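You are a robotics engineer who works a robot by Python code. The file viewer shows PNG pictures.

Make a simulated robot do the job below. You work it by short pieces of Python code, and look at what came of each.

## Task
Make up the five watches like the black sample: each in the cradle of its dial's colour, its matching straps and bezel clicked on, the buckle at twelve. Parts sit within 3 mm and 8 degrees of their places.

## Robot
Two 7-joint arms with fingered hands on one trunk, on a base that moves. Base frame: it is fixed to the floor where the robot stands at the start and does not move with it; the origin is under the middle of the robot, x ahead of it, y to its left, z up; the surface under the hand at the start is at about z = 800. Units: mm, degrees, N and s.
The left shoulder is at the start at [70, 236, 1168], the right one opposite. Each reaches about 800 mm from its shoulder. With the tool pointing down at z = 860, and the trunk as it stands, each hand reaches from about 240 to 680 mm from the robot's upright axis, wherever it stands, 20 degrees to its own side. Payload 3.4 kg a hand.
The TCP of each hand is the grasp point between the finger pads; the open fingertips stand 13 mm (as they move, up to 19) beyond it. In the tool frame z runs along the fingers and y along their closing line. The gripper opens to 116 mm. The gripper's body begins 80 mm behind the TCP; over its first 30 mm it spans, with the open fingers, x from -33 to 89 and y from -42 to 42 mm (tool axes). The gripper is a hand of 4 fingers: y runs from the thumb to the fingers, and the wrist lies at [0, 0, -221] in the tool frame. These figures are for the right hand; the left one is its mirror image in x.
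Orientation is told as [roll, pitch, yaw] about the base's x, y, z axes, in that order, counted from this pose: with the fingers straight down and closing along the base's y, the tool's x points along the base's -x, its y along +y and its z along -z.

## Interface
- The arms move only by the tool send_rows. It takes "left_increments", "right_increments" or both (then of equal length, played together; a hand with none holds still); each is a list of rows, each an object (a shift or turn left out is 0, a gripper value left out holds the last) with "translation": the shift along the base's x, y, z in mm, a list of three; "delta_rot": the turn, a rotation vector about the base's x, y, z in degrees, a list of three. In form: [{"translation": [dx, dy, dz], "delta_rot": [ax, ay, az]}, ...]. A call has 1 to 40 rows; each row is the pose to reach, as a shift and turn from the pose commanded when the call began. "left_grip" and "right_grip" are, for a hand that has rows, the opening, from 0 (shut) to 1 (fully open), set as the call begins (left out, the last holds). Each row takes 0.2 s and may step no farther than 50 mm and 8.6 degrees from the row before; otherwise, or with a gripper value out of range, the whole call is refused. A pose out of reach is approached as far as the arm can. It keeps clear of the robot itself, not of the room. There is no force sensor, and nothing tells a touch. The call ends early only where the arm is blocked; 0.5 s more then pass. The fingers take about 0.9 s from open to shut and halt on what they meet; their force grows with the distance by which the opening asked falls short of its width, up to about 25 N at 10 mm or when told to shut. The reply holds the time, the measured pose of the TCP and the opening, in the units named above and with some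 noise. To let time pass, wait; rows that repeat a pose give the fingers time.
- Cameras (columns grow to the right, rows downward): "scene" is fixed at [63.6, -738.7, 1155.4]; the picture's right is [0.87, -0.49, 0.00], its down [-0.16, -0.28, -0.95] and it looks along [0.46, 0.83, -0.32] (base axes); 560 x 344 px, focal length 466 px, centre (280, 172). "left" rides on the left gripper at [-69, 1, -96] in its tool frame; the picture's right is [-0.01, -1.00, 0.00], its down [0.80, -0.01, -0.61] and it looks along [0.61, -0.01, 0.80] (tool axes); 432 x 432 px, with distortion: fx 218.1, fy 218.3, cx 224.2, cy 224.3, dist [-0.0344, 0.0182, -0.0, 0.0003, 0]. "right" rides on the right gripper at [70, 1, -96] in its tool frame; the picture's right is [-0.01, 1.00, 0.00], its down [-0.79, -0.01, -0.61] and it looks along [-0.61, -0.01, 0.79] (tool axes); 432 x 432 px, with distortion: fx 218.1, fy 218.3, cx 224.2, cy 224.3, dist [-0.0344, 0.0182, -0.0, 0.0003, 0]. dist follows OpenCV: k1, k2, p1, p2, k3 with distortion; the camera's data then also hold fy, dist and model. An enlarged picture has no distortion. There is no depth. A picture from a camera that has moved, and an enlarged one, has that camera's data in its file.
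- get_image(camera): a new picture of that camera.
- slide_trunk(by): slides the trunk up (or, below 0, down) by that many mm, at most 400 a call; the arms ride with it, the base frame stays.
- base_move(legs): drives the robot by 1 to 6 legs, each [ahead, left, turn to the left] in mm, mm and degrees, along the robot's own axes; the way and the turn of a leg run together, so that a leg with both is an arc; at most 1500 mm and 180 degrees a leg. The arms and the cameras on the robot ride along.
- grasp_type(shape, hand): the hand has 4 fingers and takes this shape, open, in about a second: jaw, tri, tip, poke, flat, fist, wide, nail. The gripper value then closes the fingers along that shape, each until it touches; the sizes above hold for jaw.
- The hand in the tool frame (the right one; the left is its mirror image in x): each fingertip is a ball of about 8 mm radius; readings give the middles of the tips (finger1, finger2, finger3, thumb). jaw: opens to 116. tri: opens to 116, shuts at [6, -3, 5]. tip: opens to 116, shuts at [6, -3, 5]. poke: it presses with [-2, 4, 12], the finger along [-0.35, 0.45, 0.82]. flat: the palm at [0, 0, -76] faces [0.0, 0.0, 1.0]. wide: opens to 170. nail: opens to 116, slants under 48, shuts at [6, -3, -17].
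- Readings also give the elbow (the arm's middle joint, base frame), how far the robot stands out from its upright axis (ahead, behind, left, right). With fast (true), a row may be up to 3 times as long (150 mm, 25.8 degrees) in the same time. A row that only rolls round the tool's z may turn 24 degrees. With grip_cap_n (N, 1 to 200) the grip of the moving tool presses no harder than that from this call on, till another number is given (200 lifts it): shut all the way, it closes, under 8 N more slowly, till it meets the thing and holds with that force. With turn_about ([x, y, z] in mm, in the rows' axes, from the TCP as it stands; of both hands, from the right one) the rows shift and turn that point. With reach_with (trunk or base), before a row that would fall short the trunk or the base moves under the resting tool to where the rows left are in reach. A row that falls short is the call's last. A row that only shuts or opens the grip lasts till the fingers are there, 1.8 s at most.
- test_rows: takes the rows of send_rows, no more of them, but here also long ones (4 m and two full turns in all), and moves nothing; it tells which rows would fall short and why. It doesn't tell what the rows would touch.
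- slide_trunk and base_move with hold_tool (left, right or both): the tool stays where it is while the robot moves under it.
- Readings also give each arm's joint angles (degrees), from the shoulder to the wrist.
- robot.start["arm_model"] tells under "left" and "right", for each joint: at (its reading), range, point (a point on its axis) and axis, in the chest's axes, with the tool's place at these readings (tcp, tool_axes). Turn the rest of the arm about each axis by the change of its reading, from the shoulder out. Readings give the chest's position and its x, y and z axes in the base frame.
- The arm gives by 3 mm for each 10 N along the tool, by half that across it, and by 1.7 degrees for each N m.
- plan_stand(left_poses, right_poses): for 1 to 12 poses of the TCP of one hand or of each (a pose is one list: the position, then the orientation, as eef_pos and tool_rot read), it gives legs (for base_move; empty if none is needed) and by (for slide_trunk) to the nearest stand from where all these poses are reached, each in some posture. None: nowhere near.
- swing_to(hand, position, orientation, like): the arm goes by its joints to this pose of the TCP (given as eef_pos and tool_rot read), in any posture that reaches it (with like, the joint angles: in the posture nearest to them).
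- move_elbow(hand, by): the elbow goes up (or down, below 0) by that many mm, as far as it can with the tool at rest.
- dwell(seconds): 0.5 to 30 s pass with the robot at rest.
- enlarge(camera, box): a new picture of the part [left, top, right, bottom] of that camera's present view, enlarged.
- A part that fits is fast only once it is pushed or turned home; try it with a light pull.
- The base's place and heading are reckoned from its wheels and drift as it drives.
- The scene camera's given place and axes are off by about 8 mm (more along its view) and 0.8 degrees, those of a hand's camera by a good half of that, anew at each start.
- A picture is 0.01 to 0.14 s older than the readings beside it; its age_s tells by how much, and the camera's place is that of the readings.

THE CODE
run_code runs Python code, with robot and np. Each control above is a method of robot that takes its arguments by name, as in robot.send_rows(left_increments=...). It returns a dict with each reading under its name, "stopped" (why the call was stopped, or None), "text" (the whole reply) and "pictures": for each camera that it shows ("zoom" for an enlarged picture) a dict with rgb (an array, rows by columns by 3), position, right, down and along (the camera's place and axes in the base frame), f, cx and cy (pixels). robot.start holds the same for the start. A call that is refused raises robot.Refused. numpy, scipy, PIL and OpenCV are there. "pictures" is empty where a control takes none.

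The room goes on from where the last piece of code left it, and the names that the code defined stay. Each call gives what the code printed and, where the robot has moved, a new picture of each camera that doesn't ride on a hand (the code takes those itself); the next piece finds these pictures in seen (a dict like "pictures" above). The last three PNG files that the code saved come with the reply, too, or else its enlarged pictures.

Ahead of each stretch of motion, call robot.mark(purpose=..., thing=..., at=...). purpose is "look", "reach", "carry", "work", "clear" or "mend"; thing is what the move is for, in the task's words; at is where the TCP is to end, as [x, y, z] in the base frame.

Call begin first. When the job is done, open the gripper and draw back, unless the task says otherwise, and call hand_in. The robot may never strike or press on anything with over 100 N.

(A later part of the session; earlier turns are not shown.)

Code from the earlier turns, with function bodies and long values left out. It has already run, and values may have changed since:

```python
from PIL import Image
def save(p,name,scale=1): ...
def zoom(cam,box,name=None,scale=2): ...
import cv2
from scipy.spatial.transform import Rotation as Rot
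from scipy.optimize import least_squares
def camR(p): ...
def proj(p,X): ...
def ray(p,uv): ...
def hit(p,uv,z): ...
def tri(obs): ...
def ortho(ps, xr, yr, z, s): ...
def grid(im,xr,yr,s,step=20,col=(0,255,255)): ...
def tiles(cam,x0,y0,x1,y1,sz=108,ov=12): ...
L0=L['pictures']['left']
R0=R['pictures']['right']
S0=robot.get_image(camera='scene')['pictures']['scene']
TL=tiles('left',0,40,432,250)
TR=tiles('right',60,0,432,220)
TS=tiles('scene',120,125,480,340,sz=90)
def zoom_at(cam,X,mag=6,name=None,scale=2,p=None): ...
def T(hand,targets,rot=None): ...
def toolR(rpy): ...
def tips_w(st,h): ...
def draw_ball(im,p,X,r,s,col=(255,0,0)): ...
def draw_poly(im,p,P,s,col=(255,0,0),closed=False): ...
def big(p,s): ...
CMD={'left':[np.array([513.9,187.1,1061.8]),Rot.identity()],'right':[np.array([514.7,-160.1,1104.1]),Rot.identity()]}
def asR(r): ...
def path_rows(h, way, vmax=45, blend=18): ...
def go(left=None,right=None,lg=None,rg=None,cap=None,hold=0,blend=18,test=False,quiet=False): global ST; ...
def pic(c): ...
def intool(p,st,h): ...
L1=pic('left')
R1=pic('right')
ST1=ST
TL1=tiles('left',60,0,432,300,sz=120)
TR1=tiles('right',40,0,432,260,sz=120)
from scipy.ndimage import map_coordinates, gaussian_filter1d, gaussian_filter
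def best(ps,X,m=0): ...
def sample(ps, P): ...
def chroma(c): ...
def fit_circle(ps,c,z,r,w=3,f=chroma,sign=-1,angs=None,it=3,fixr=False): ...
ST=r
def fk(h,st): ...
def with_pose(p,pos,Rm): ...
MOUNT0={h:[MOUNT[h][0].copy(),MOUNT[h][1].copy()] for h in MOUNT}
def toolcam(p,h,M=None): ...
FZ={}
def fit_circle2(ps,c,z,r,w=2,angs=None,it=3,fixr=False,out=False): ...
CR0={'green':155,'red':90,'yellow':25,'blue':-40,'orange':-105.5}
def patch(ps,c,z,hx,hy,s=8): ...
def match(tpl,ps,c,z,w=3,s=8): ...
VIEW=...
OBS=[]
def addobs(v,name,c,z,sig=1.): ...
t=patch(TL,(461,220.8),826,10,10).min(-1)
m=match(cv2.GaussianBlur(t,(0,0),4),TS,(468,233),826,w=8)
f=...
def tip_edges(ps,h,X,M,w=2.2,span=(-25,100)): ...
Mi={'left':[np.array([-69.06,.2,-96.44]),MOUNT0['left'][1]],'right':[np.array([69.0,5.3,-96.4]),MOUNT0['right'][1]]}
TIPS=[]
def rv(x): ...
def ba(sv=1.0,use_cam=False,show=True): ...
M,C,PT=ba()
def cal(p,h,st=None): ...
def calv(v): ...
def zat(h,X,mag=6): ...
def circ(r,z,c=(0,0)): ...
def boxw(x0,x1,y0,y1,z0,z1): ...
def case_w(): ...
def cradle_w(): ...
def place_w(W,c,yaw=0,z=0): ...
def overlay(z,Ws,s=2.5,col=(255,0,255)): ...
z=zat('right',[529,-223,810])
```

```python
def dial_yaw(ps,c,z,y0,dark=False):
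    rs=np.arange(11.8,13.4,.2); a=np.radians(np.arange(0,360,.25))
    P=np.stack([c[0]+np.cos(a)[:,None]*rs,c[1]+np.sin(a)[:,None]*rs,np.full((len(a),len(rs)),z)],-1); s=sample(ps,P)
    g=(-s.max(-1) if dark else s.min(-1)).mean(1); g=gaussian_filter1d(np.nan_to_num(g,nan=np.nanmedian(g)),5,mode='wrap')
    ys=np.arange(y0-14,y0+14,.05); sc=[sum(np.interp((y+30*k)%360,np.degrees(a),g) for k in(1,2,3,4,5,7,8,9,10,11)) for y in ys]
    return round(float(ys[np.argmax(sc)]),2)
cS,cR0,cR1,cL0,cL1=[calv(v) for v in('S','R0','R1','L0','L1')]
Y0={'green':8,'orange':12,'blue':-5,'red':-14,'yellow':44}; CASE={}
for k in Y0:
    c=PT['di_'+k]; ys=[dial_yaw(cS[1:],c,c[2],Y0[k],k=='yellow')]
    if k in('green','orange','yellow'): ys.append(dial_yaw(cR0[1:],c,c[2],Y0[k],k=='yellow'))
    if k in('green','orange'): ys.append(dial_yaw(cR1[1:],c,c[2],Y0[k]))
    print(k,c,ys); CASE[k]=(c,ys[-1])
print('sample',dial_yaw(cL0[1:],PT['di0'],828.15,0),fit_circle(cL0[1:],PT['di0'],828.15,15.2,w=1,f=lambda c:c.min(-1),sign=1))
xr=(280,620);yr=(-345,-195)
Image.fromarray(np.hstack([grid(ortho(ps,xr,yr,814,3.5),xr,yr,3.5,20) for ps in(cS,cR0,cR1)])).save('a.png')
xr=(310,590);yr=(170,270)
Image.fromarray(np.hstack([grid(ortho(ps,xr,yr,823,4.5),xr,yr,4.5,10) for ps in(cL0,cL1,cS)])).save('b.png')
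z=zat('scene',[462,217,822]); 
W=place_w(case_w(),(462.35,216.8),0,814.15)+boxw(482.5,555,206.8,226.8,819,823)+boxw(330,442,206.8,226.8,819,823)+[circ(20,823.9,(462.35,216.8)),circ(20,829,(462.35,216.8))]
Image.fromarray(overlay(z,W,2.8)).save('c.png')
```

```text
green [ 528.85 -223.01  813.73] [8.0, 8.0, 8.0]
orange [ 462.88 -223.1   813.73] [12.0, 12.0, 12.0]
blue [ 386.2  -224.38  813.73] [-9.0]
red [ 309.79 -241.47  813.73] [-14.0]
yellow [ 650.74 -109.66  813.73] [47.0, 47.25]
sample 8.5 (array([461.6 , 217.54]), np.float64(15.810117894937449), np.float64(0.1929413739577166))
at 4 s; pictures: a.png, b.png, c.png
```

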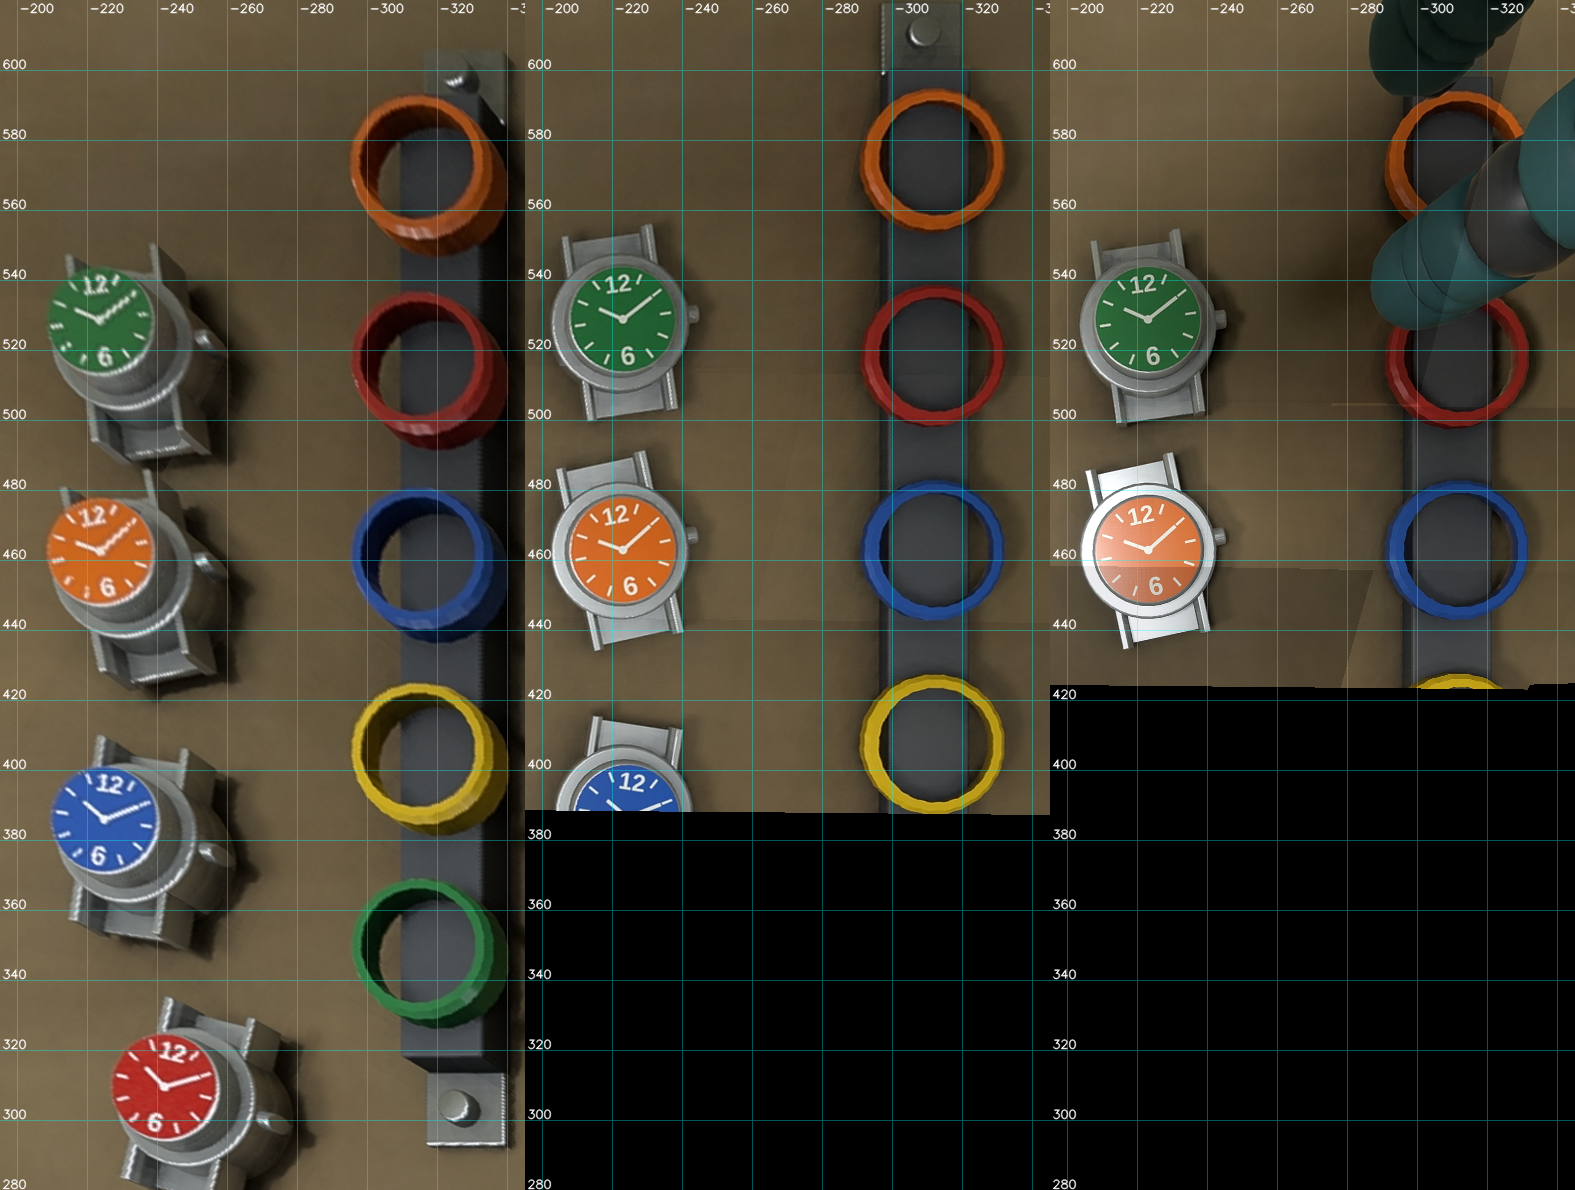

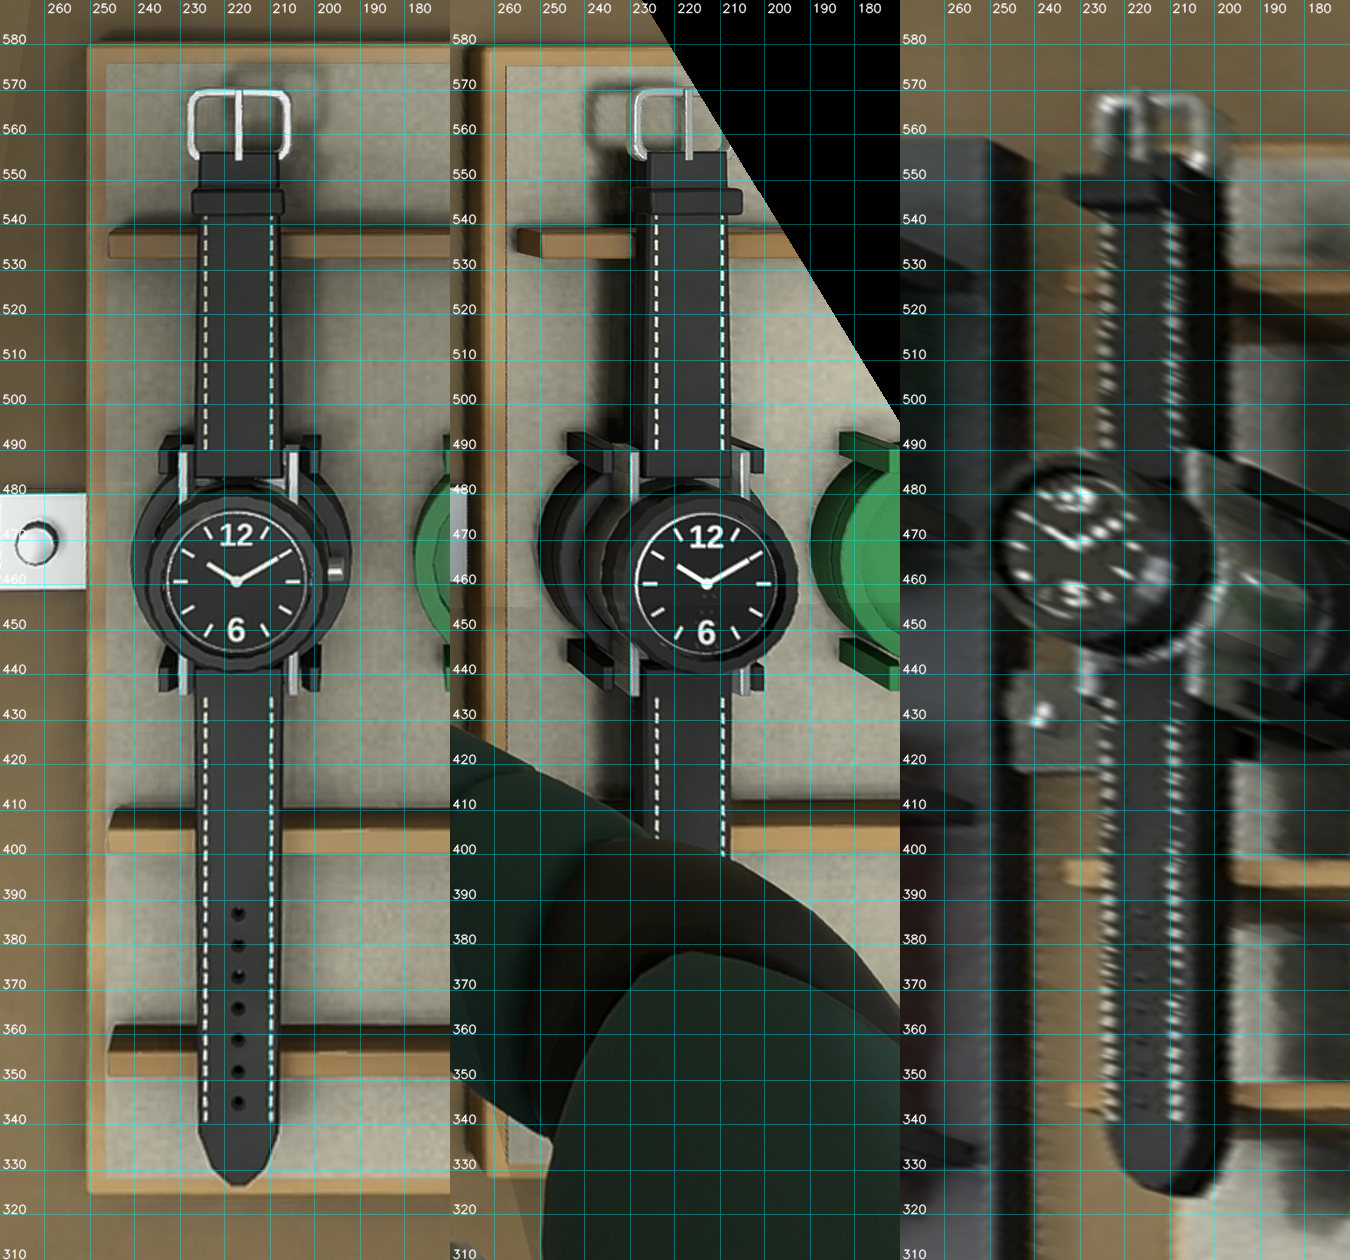

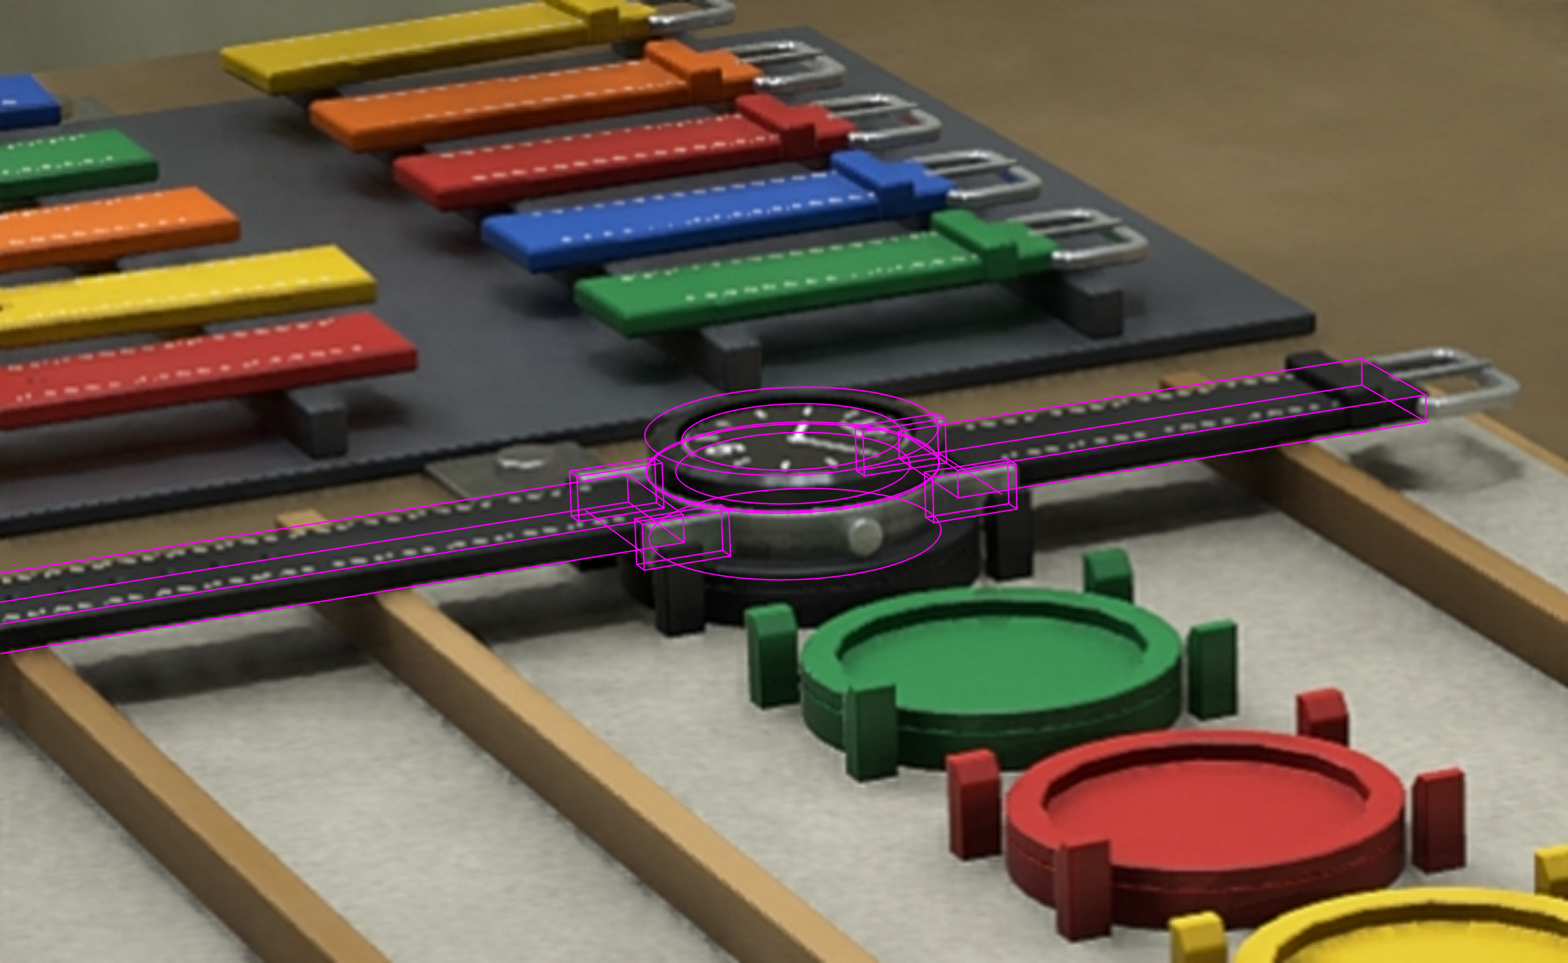

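```python
def off(h): return CMD[h][0]-np.array(ST[h+'_eef_pos'])
def views(h,X,mag=3,extra=()):
    return [zat(h,np.array(x,float),mag) for x in (X,)+tuple(extra)]
def meas_dial(h,c,z,y0,col,mag=3.2):
    v=views(h,[c[0],c[1],z],mag); f=fit_circle(v,c,z,15,w=4,it=4)
    return f[0],round(float(f[1]),2),dial_yaw(v,f[0],z,y0,col=='yellow'),v
m=meas_dial('right',PT['di_green'],813.73,8,'green'); print(m[:3])
o=off('right'); tgt=np.array([*m[0],815.5])
robot.mark(purpose='reach',thing='green watch case',at=tgt.tolist())
r=go(right=[(tgt+o+[0,0,30],8),(tgt+o,8,14)],rg=46/116)
m=meas_dial('right',m[0],813.73,8,'green',2.5); print(m[:3])
z=m[3][0]; im=overlay(z,place_w(case_w(),m[0],m[2],799.73),2)
Image.fromarray(im).save('a.png')
z=zat('scene',tgt); im=overlay(z,[],2)
for X in tips_w(ST,'right'): draw_ball(im,z,X,8,2)
Image.fromarray(im).save('b.png')
```

```text
(array([ 527.62, -222.28]), 14.83, 8.0)
right t 5.7 cmd [ 529.72 -221.78  813.  ] got [527.2, -220.9, 814.3] [0.0, 0.3, 8.1] w 46.2 [[19.0, 31.1, 4.9], [-19.4, 31.1, 4.5], [-18.9, -31.2, 5.5], [19.3, -30.5, 4.0]]
(array([ 527.6 , -223.16]), 15.04, 8.0)
at 6 s; pictures: scene, a.png, b.png
```

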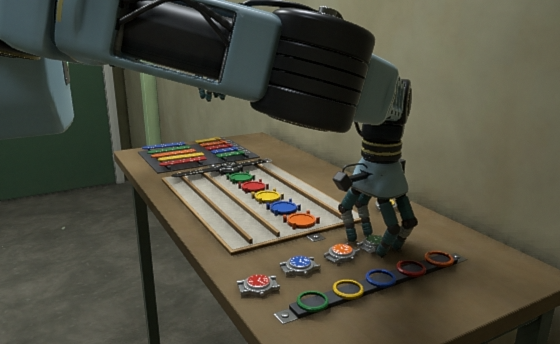

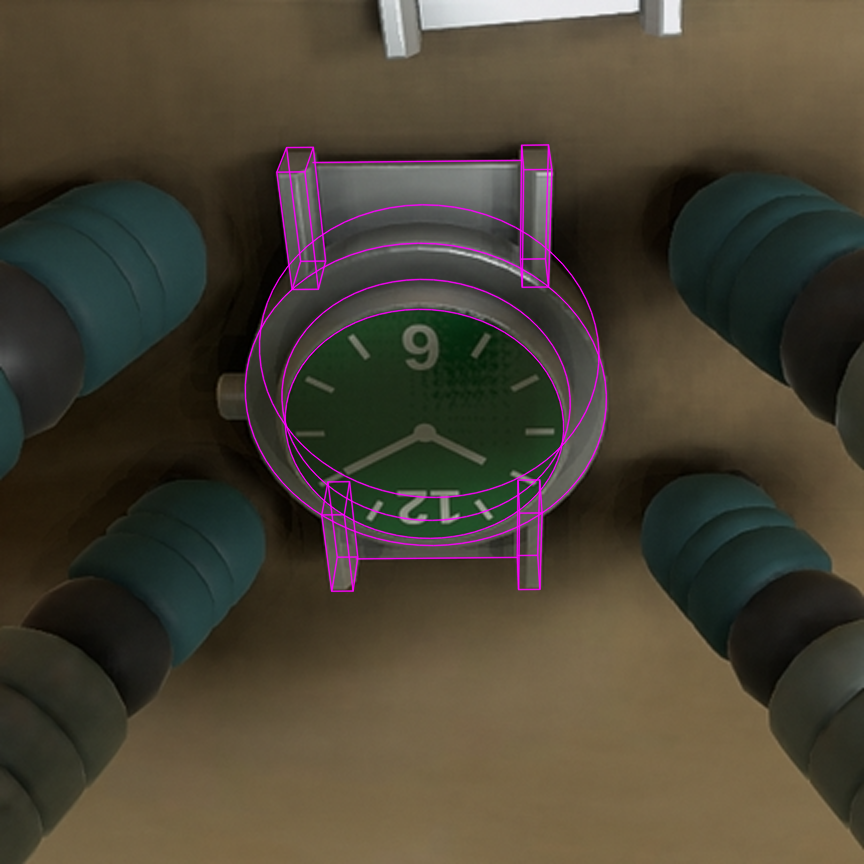

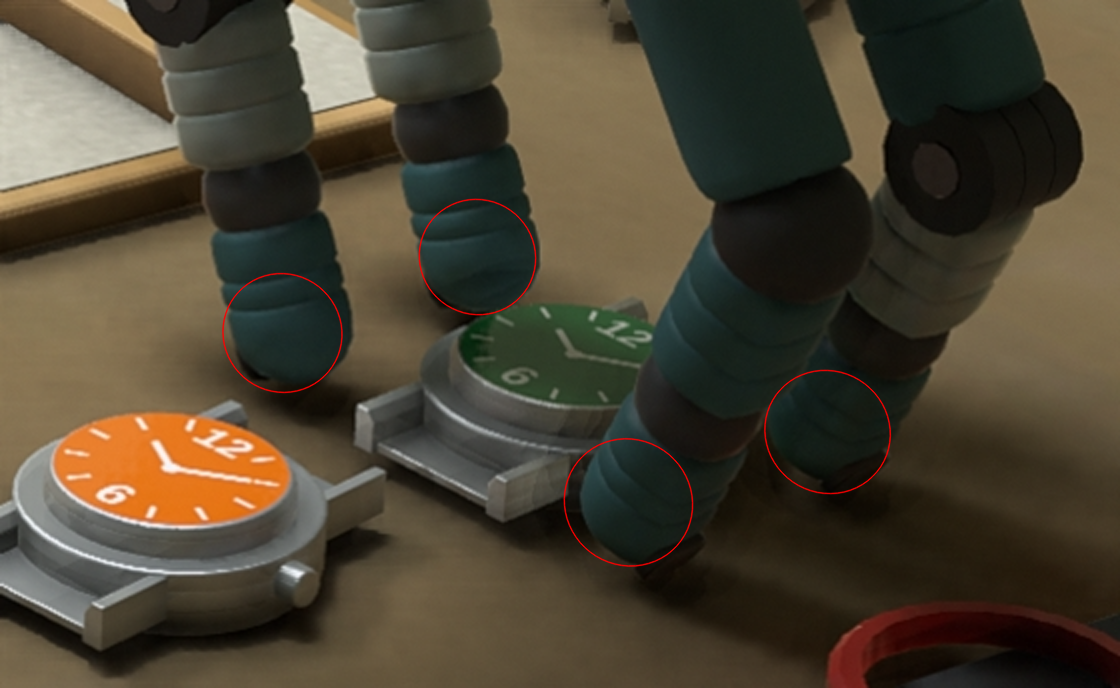

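```python
tgt=np.array([*m[0],816.0]); o=off('right')
r=go(right=[(tgt+o,8)])
m=meas_dial('right',m[0],813.73,8,'green',2.5); print(m[:3])
r=go(right=[],rg=0,cap=8)
m=meas_dial('right',m[0],813.73,8,'green',2.5); print(m[:3])
z=m[3][0]; im=overlay(z,[],2)
for X in tips_w(ST,'right'): draw_ball(im,z,X,8,2)
Image.fromarray(im).save('a.png')
z=zat('scene',tgt); im=overlay(z,[],2)
Image.fromarray(im).save('b.png')
```

```text
right t 6.4 cmd [ 530.13 -224.04  814.7 ] got [528.4, -224.0, 815.9] [0.0, 0.3, 8.1] w 46.2 [[19.0, 31.1, 4.9], [-19.4, 31.1, 4.5], [-18.9, -31.2, 5.5], [19.3, -30.5, 4.0]]
(array([ 528.54, -224.07]), 15.08, 8.25)
right t 8.2 cmd [ 530.13 -224.04  814.7 ] got [529.2, -222.8, 819.0] [0.0, 0.2, 8.1] w 19.5 [[19.7, 13.4, 3.3], [-18.9, 13.0, 3.0], [-19.8, -13.8, 3.4], [19.4, -13.8, 3.2]]
(array([ 529.44, -223.12]), 15.08, 8.0)
at 8 s; pictures: scene, a.png, b.png
```

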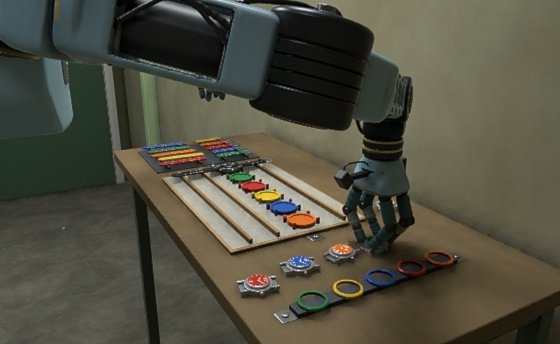

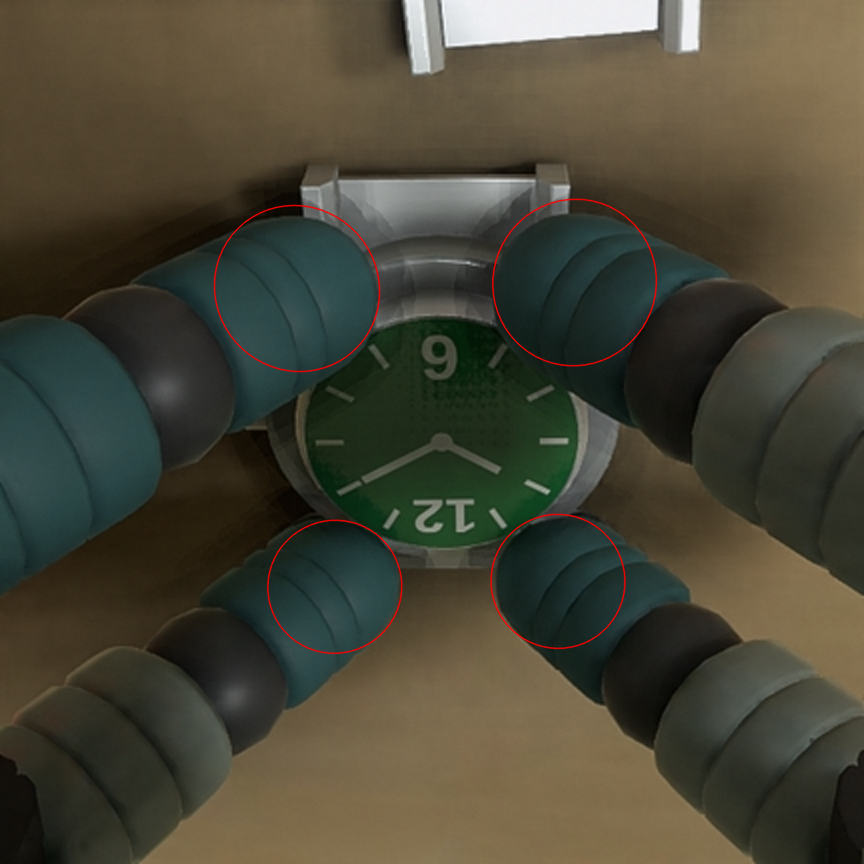

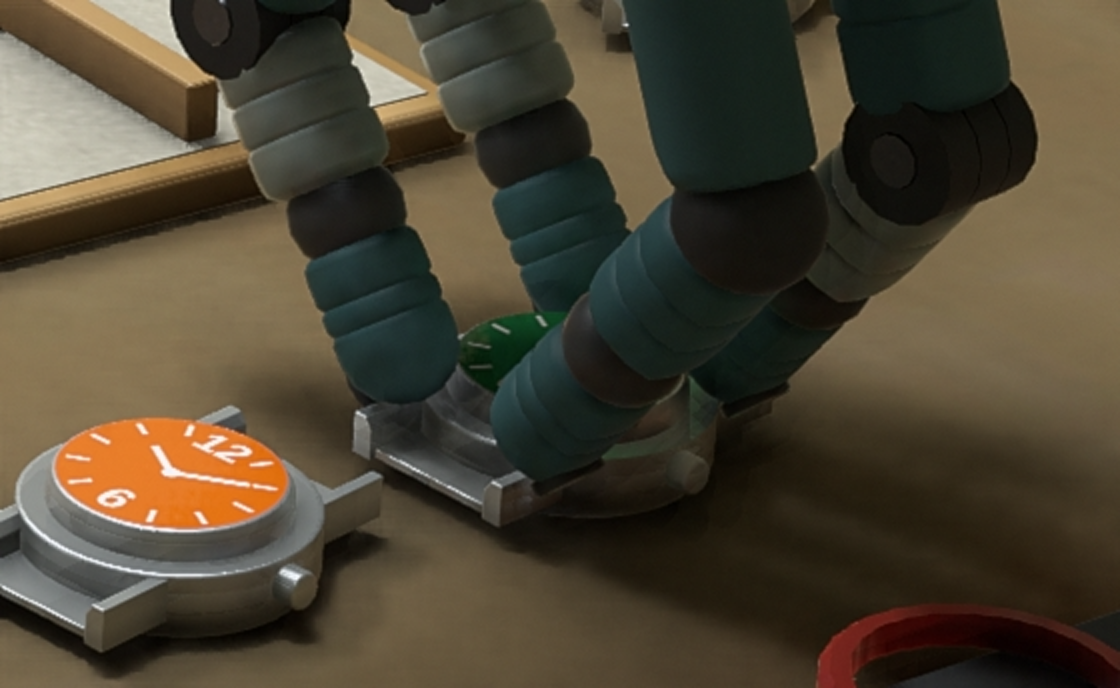

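```python
def rel(h,X):
    # point measured in the reading frame, relative to the TCP, in base axes
    return np.array(X)-np.array(ST[h+'_eef_pos'])[:len(X)]
robot.mark(purpose='mend',thing='green watch case',at=[528.5,-223.2,812.5])
r=go(right=[(CMD['right'][0],8),(CMD['right'][0]+[0,0,-3.4],8,2)],rg=40/116)
m=meas_dial('right',m[0],813.73,8,'green',2.5); print(m[:3],rel('right',m[0]))
z=zat('scene',tgt); im=overlay(z,[],2)
for X in tips_w(ST,'right'): draw_ball(im,z,X,8,2)
Image.fromarray(im).save('a.png')
```

```text
right t 9.2 cmd [ 530.13 -224.04  811.3 ] got [531.0, -222.9, 812.4] [-0.1, 0.2, 8.1] w 42.3 [[19.5, 28.7, 3.7], [-19.2, 28.0, 4.8], [-19.3, -29.9, 4.5], [19.2, -27.8, 5.1]]
(array([ 528.8 , -223.31]), 14.95, 8.25) [-2.2  -0.41]
at 9 s; pictures: scene, a.png
```

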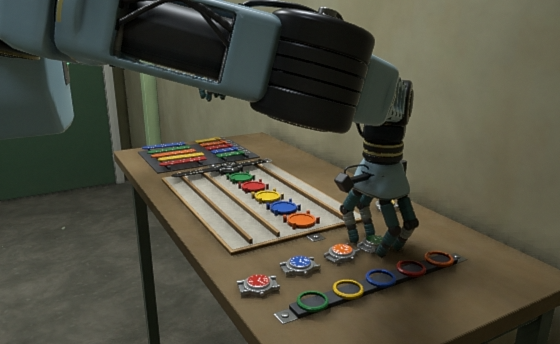

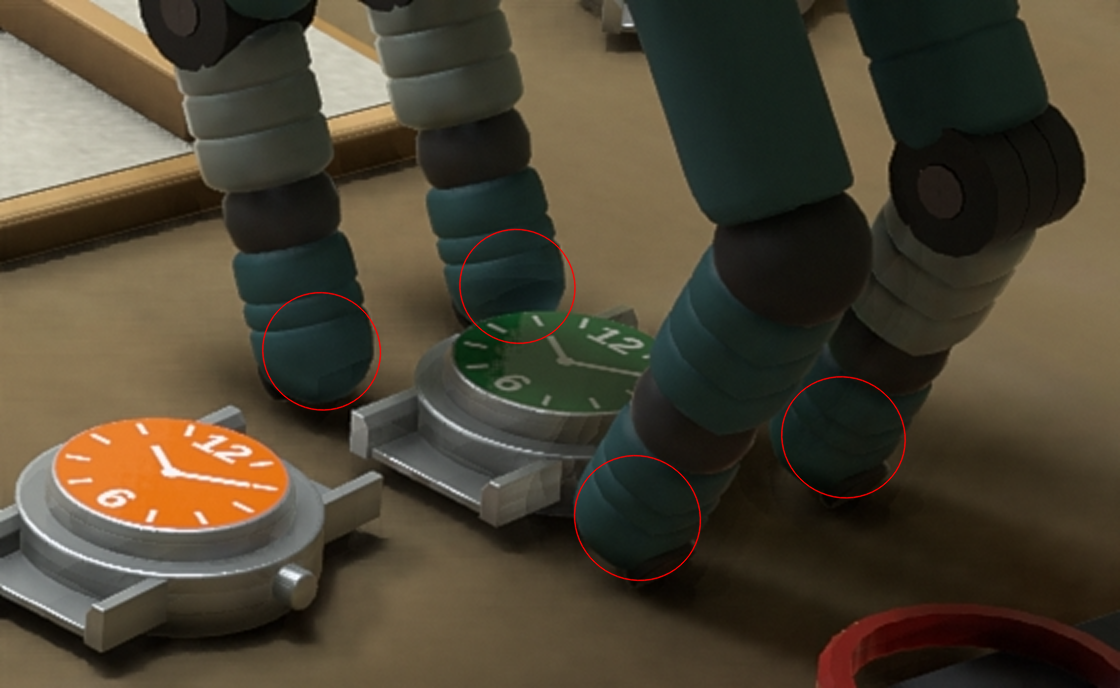

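```python
RD=14.87
def dial_tool(h,c,z,y0,col,mag=2.6):
    # dial centre with depth from its known radius; returned in the reading frame and in the tool frame
    cc,r,yaw,v=meas_dial(h,c,z,y0,col,mag); o=v[0]['position']; X=o+(np.array([*cc,z])-o)*RD/r
    return X,yaw,v[0]['Rt'].T@(X-v[0]['tcp']),v[0]
r=go(right=[(CMD['right'][0]+[-1.5,-.3,0],8)],rg=23/116,hold=2)
d=dial_tool('right',m[0],813.73,8,'green'); print(d[:3])
z=d[3]; im=overlay(z,[],2)
for X in tips_w(ST,'right'): draw_ball(im,z,X,8,2)
Image.fromarray(im).save('a.png')
z=zat('scene',tgt); save(z,'b.png',2)
```

```text
right t 10.2 cmd [ 528.63 -224.34  811.3 ] got [529.4, -224.2, 813.9] [0.0, 0.3, 8.1] w 27.7 [[19.4, 18.8, 3.4], [-18.5, 17.7, 3.3], [-19.9, -20.1, 4.4], [19.6, -19.3, 3.0]]
(array([ 527.8 , -224.76,  816.46]), 7.75, array([ 1.67, -0.32, -2.56]))
at 10 s; pictures: scene, a.png, b.png
```

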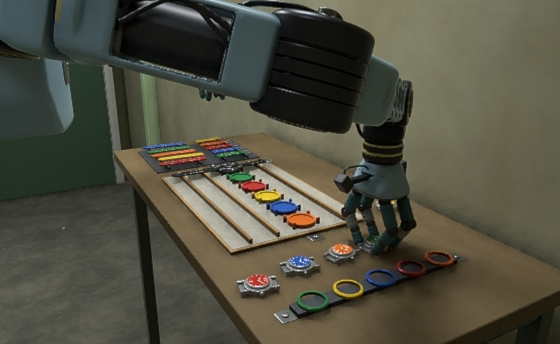

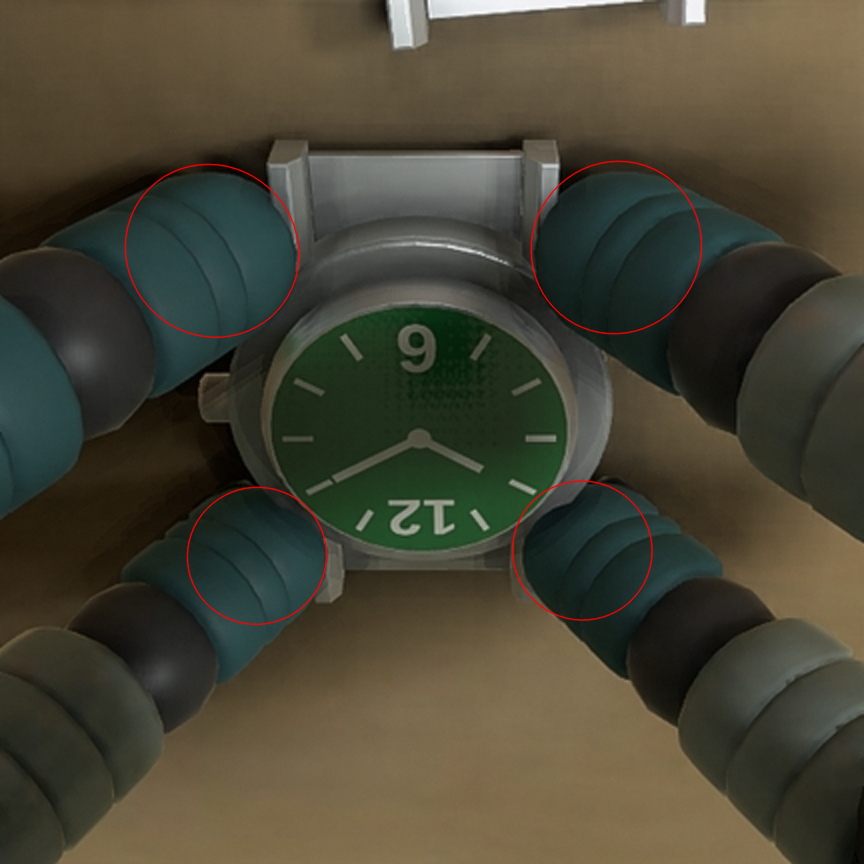

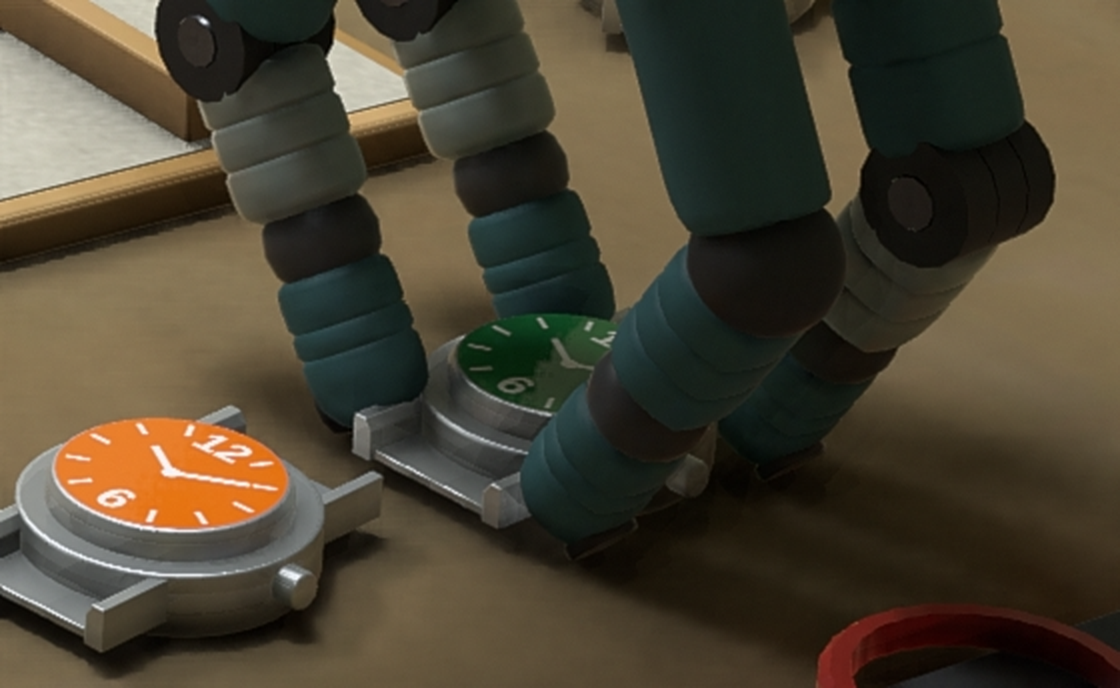

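```python
def dial_ticks(v,c,z,yaw,dark=False,it=3):
    # centroids of the ten hour marks on plane z -> centre, mean radius, yaw
    c=np.array(c[:2],float); R_=12.7; ks=np.array([1,2,3,4,5,7,8,9,11]) # skip the mark under the minute hand
    for _ in range(it):
        pts=[];ok=[]
        for k in ks:
            a=np.radians(yaw+30*k); e=np.array([np.cos(a),np.sin(a)]); n=np.array([-e[1],e[0]])
            u,w=np.meshgrid(np.arange(-2.05,2.06,.1),np.arange(-1.3,1.31,.1)); P=c+(R_+u)[...,None]*e+w[...,None]*n
            s=sample(v,np.concatenate([P,np.full(u.shape+(1,),z)],-1)); g=s.mean(-1) if not dark else -s[...,:2].mean(-1)
            if np.isnan(g).any(): continue
            lo=np.median(g); hi=np.percentile(g,96); wt=np.clip((g-lo)/(hi-lo+1e-6)-.35,0,.35)
            if hi-lo>8: pts.append((P*wt[...,None]).sum((0,1))/wt.sum()); ok.append(k)
        pts=np.array(pts);ok=np.array(ok)
        f=lambda q:(q[:2]+q[2]*np.stack([np.cos(np.radians(q[3]+30*ok)),np.sin(np.radians(q[3]+30*ok))],1)-pts).ravel()
        s=least_squares(f,[*c,R_,yaw],loss='cauchy',f_scale=.08); c=s.x[:2];R_=s.x[2];yaw=s.x[3]
    return c,round(R_,3),round(yaw,2),round(float(np.median(np.abs(s.fun))),3),len(ok)
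for nm,v in(('R0',cR0[1:]),('R1',cR1[1:]),('S',cS[1:])):
    for k in CASE:
        try: print(nm,k,dial_ticks(v,CASE[k][0],813.73,CASE[k][1],k=='yellow'))
        except Exception as e: pass
print('now',dial_ticks([d[3]],(529.3,-224.8),813.73,8))
robot.mark(purpose='carry',thing='green watch case',at=[462.4,152.8,832])
r=go(right=[(CMD['right'][0]+[0,0,22],8,8)])
d=dial_tool('right',d[0],813.73+21,8,'green'); print(d[:3]); print(dial_ticks([d[3]],d[0],d[0][2],8))
save(d[3],'a.png',2)
z=zat('scene',tgt+[0,0,10]); save(z,'b.png',2)
```

```text
R0 green (array([ 528.85, -223.03]), np.float64(12.301), np.float64(8.05), 0.021, 9)
R0 orange (array([ 462.86, -223.03]), np.float64(12.286), np.float64(12.03), 0.02, 9)
R0 blue (array([ 386.45, -224.13]), np.float64(12.254), np.float64(-9.03), 0.018, 3)
R0 yellow (array([ 650.66, -109.66]), np.float64(12.328), np.float64(47.3), 0.027, 9)
R1 green (array([ 528.86, -223.  ]), np.float64(12.316), np.float64(8.07), 0.019, 9)
R1 orange (array([ 462.86, -223.07]), np.float64(12.294), np.float64(12.06), 0.015, 9)
R1 yellow (array([ 651.16, -109.34]), np.float64(12.534), np.float64(47.61), 0.018, 4)
S green (array([ 528.87, -223.06]), np.float64(12.317), np.float64(8.0), 0.042, 9)
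S orange (array([ 462.79, -223.15]), np.float64(12.441), np.float64(12.12), 0.06, 9)
S blue (array([ 386.13, -224.45]), np.float64(12.302), np.float64(-8.97), 0.042, 9)
S red (array([ 309.7 , -241.54]), np.float64(12.306), np.float64(-14.07), 0.024, 9)
S yellow (array([ 650.71, -109.69]), np.float64(12.433), np.float64(47.33), 0.091, 9)
now (array([ 529.7 , -224.51]), np.float64(12.626), np.float64(7.7), 0.021, 9)
right t 11.3 cmd [ 528.63 -224.34  833.3 ] got [527.7, -222.8, 833.5] [0.0, 0.3, 8.1] w 27.8 [[19.4, 18.8, 3.4], [-18.5, 17.7, 3.3], [-19.9, -20.1, 4.4], [19.6, -19.3, 3.0]]
(array([ 526.47, -223.34,  835.3 ]), 7.5, array([ 1.31, -0.35, -1.79]))
(array([ 526.45, -223.27]), np.float64(12.283), np.float64(7.54), 0.02, 9)
at 11 s; pictures: scene, a.png, b.png
```

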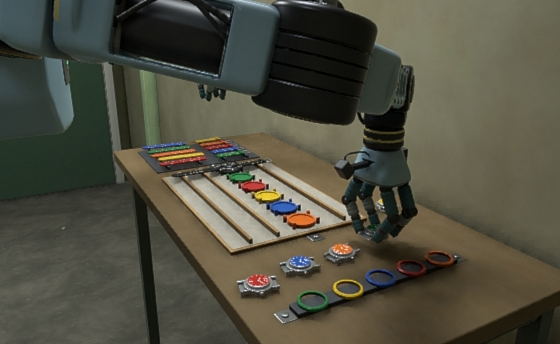

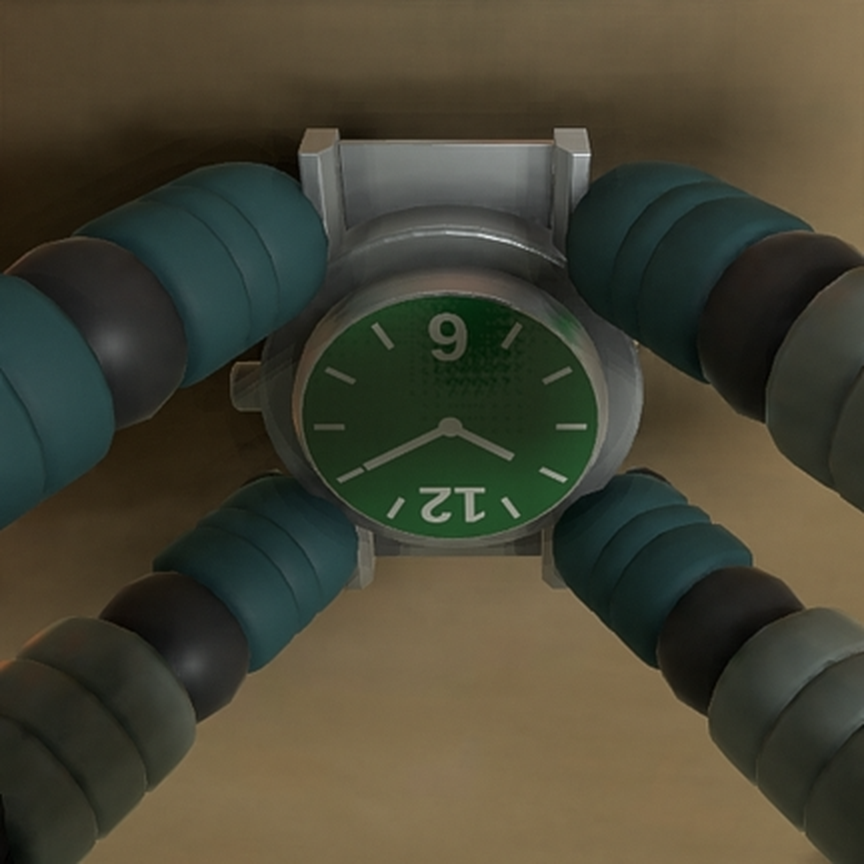

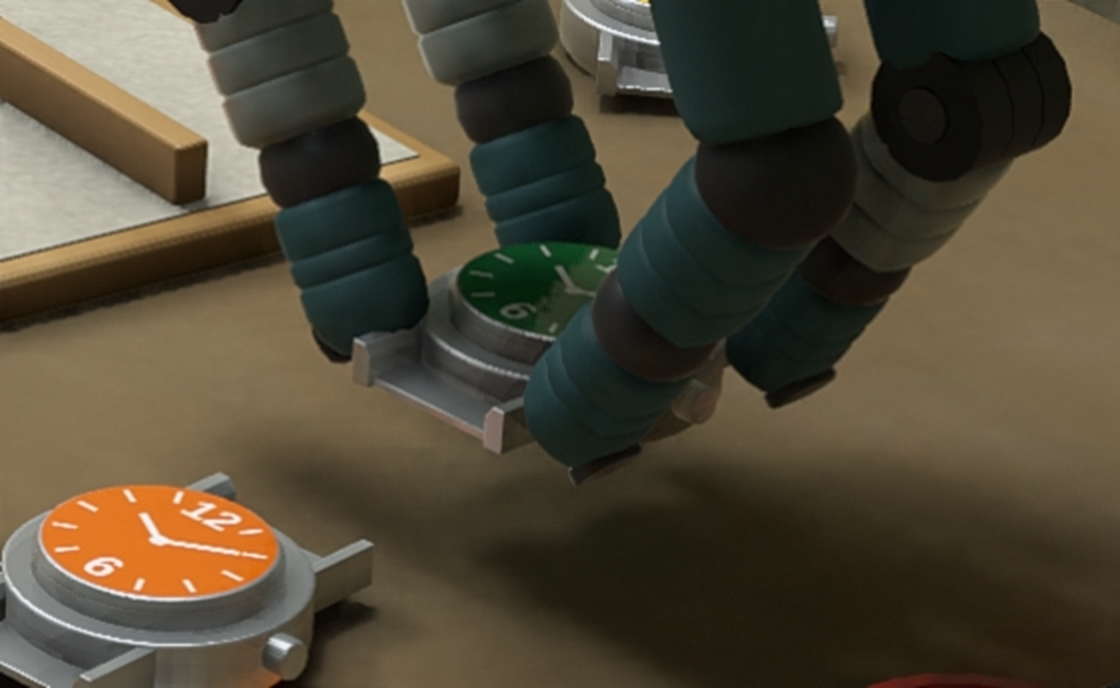

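```python
CR={k:PT['cr_'+k].copy() for k in CR0}
RT=12.305
def dial3(h,X,yaw,col,mag=2.6):
    v=views(h,X,mag); X=np.array(X,float); o=v[0]['position']
    c=fit_circle(v,X,X[2],RD,w=4,it=4)[0]; X[:2]=c
    yaw=dial_yaw(v,c,X[2],yaw,col=='yellow')
    for _ in range(2):
        c,r,yaw,e,n=dial_ticks(v,X,X[2],yaw,col=='yellow'); X=o+(np.array([*c,X[2]])-o)*RT/r
    return X,float(yaw),v[0]['Rt'].T@(X-v[0]['tcp']),v[0],e,n
tgt=np.array([CR['green'][0]+1.3,CR['green'][1]+.35,838.5])
way=[([CMD['right'][0][0]-5,CMD['right'][0][1]+15,868],7),([tgt[0]+.8,tgt[1]-20,868],.55),(tgt+[.8,-.5,-.8],.55,20)]
r=go(right=way,test=True)
if 'every row' in r['text']:
    r=go(right=way)
    d=dial3('right',np.array(ST['right_eef_pos'])+[-1.3,-.35,1.7],0,'green'); print(d[:3],d[4:])
    v=[cal(pic('right'),'right')]+views('right',CR['green'],2.2,[CR['red']])
    xr=(425,510);yr=(50,240)
    Image.fromarray(grid(ortho(v,xr,yr,816.75,8),xr,yr,8,10)).save('a.png')
    save(zat('scene',tgt),'b.png',2)
```

```text
12 every row is in reach
right fingertips at the last pose, as now bent (base frame): [[445.0, 172.0, 836.0], [483.0, 171.0, 836.0], [483.0, 133.0, 835.0], [445.0, 134.0, 836.0]]
right t 14.2 cmd [464.54 152.67 837.7 ] got [464.5, 152.9, 838.5] [0.1, -0.1, 0.6] w 27.7 [[19.4, 18.8, 3.4], [-18.5, 17.7, 3.3], [-18.8, -18.8, 4.3], [19.6, -19.3, 3.0]]
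(array([463.63, 152.69, 839.24]), 0.48, array([ 0.87, -0.2 , -0.74])) (0.023, 9)
at 14 s; pictures: scene, a.png, b.png
```

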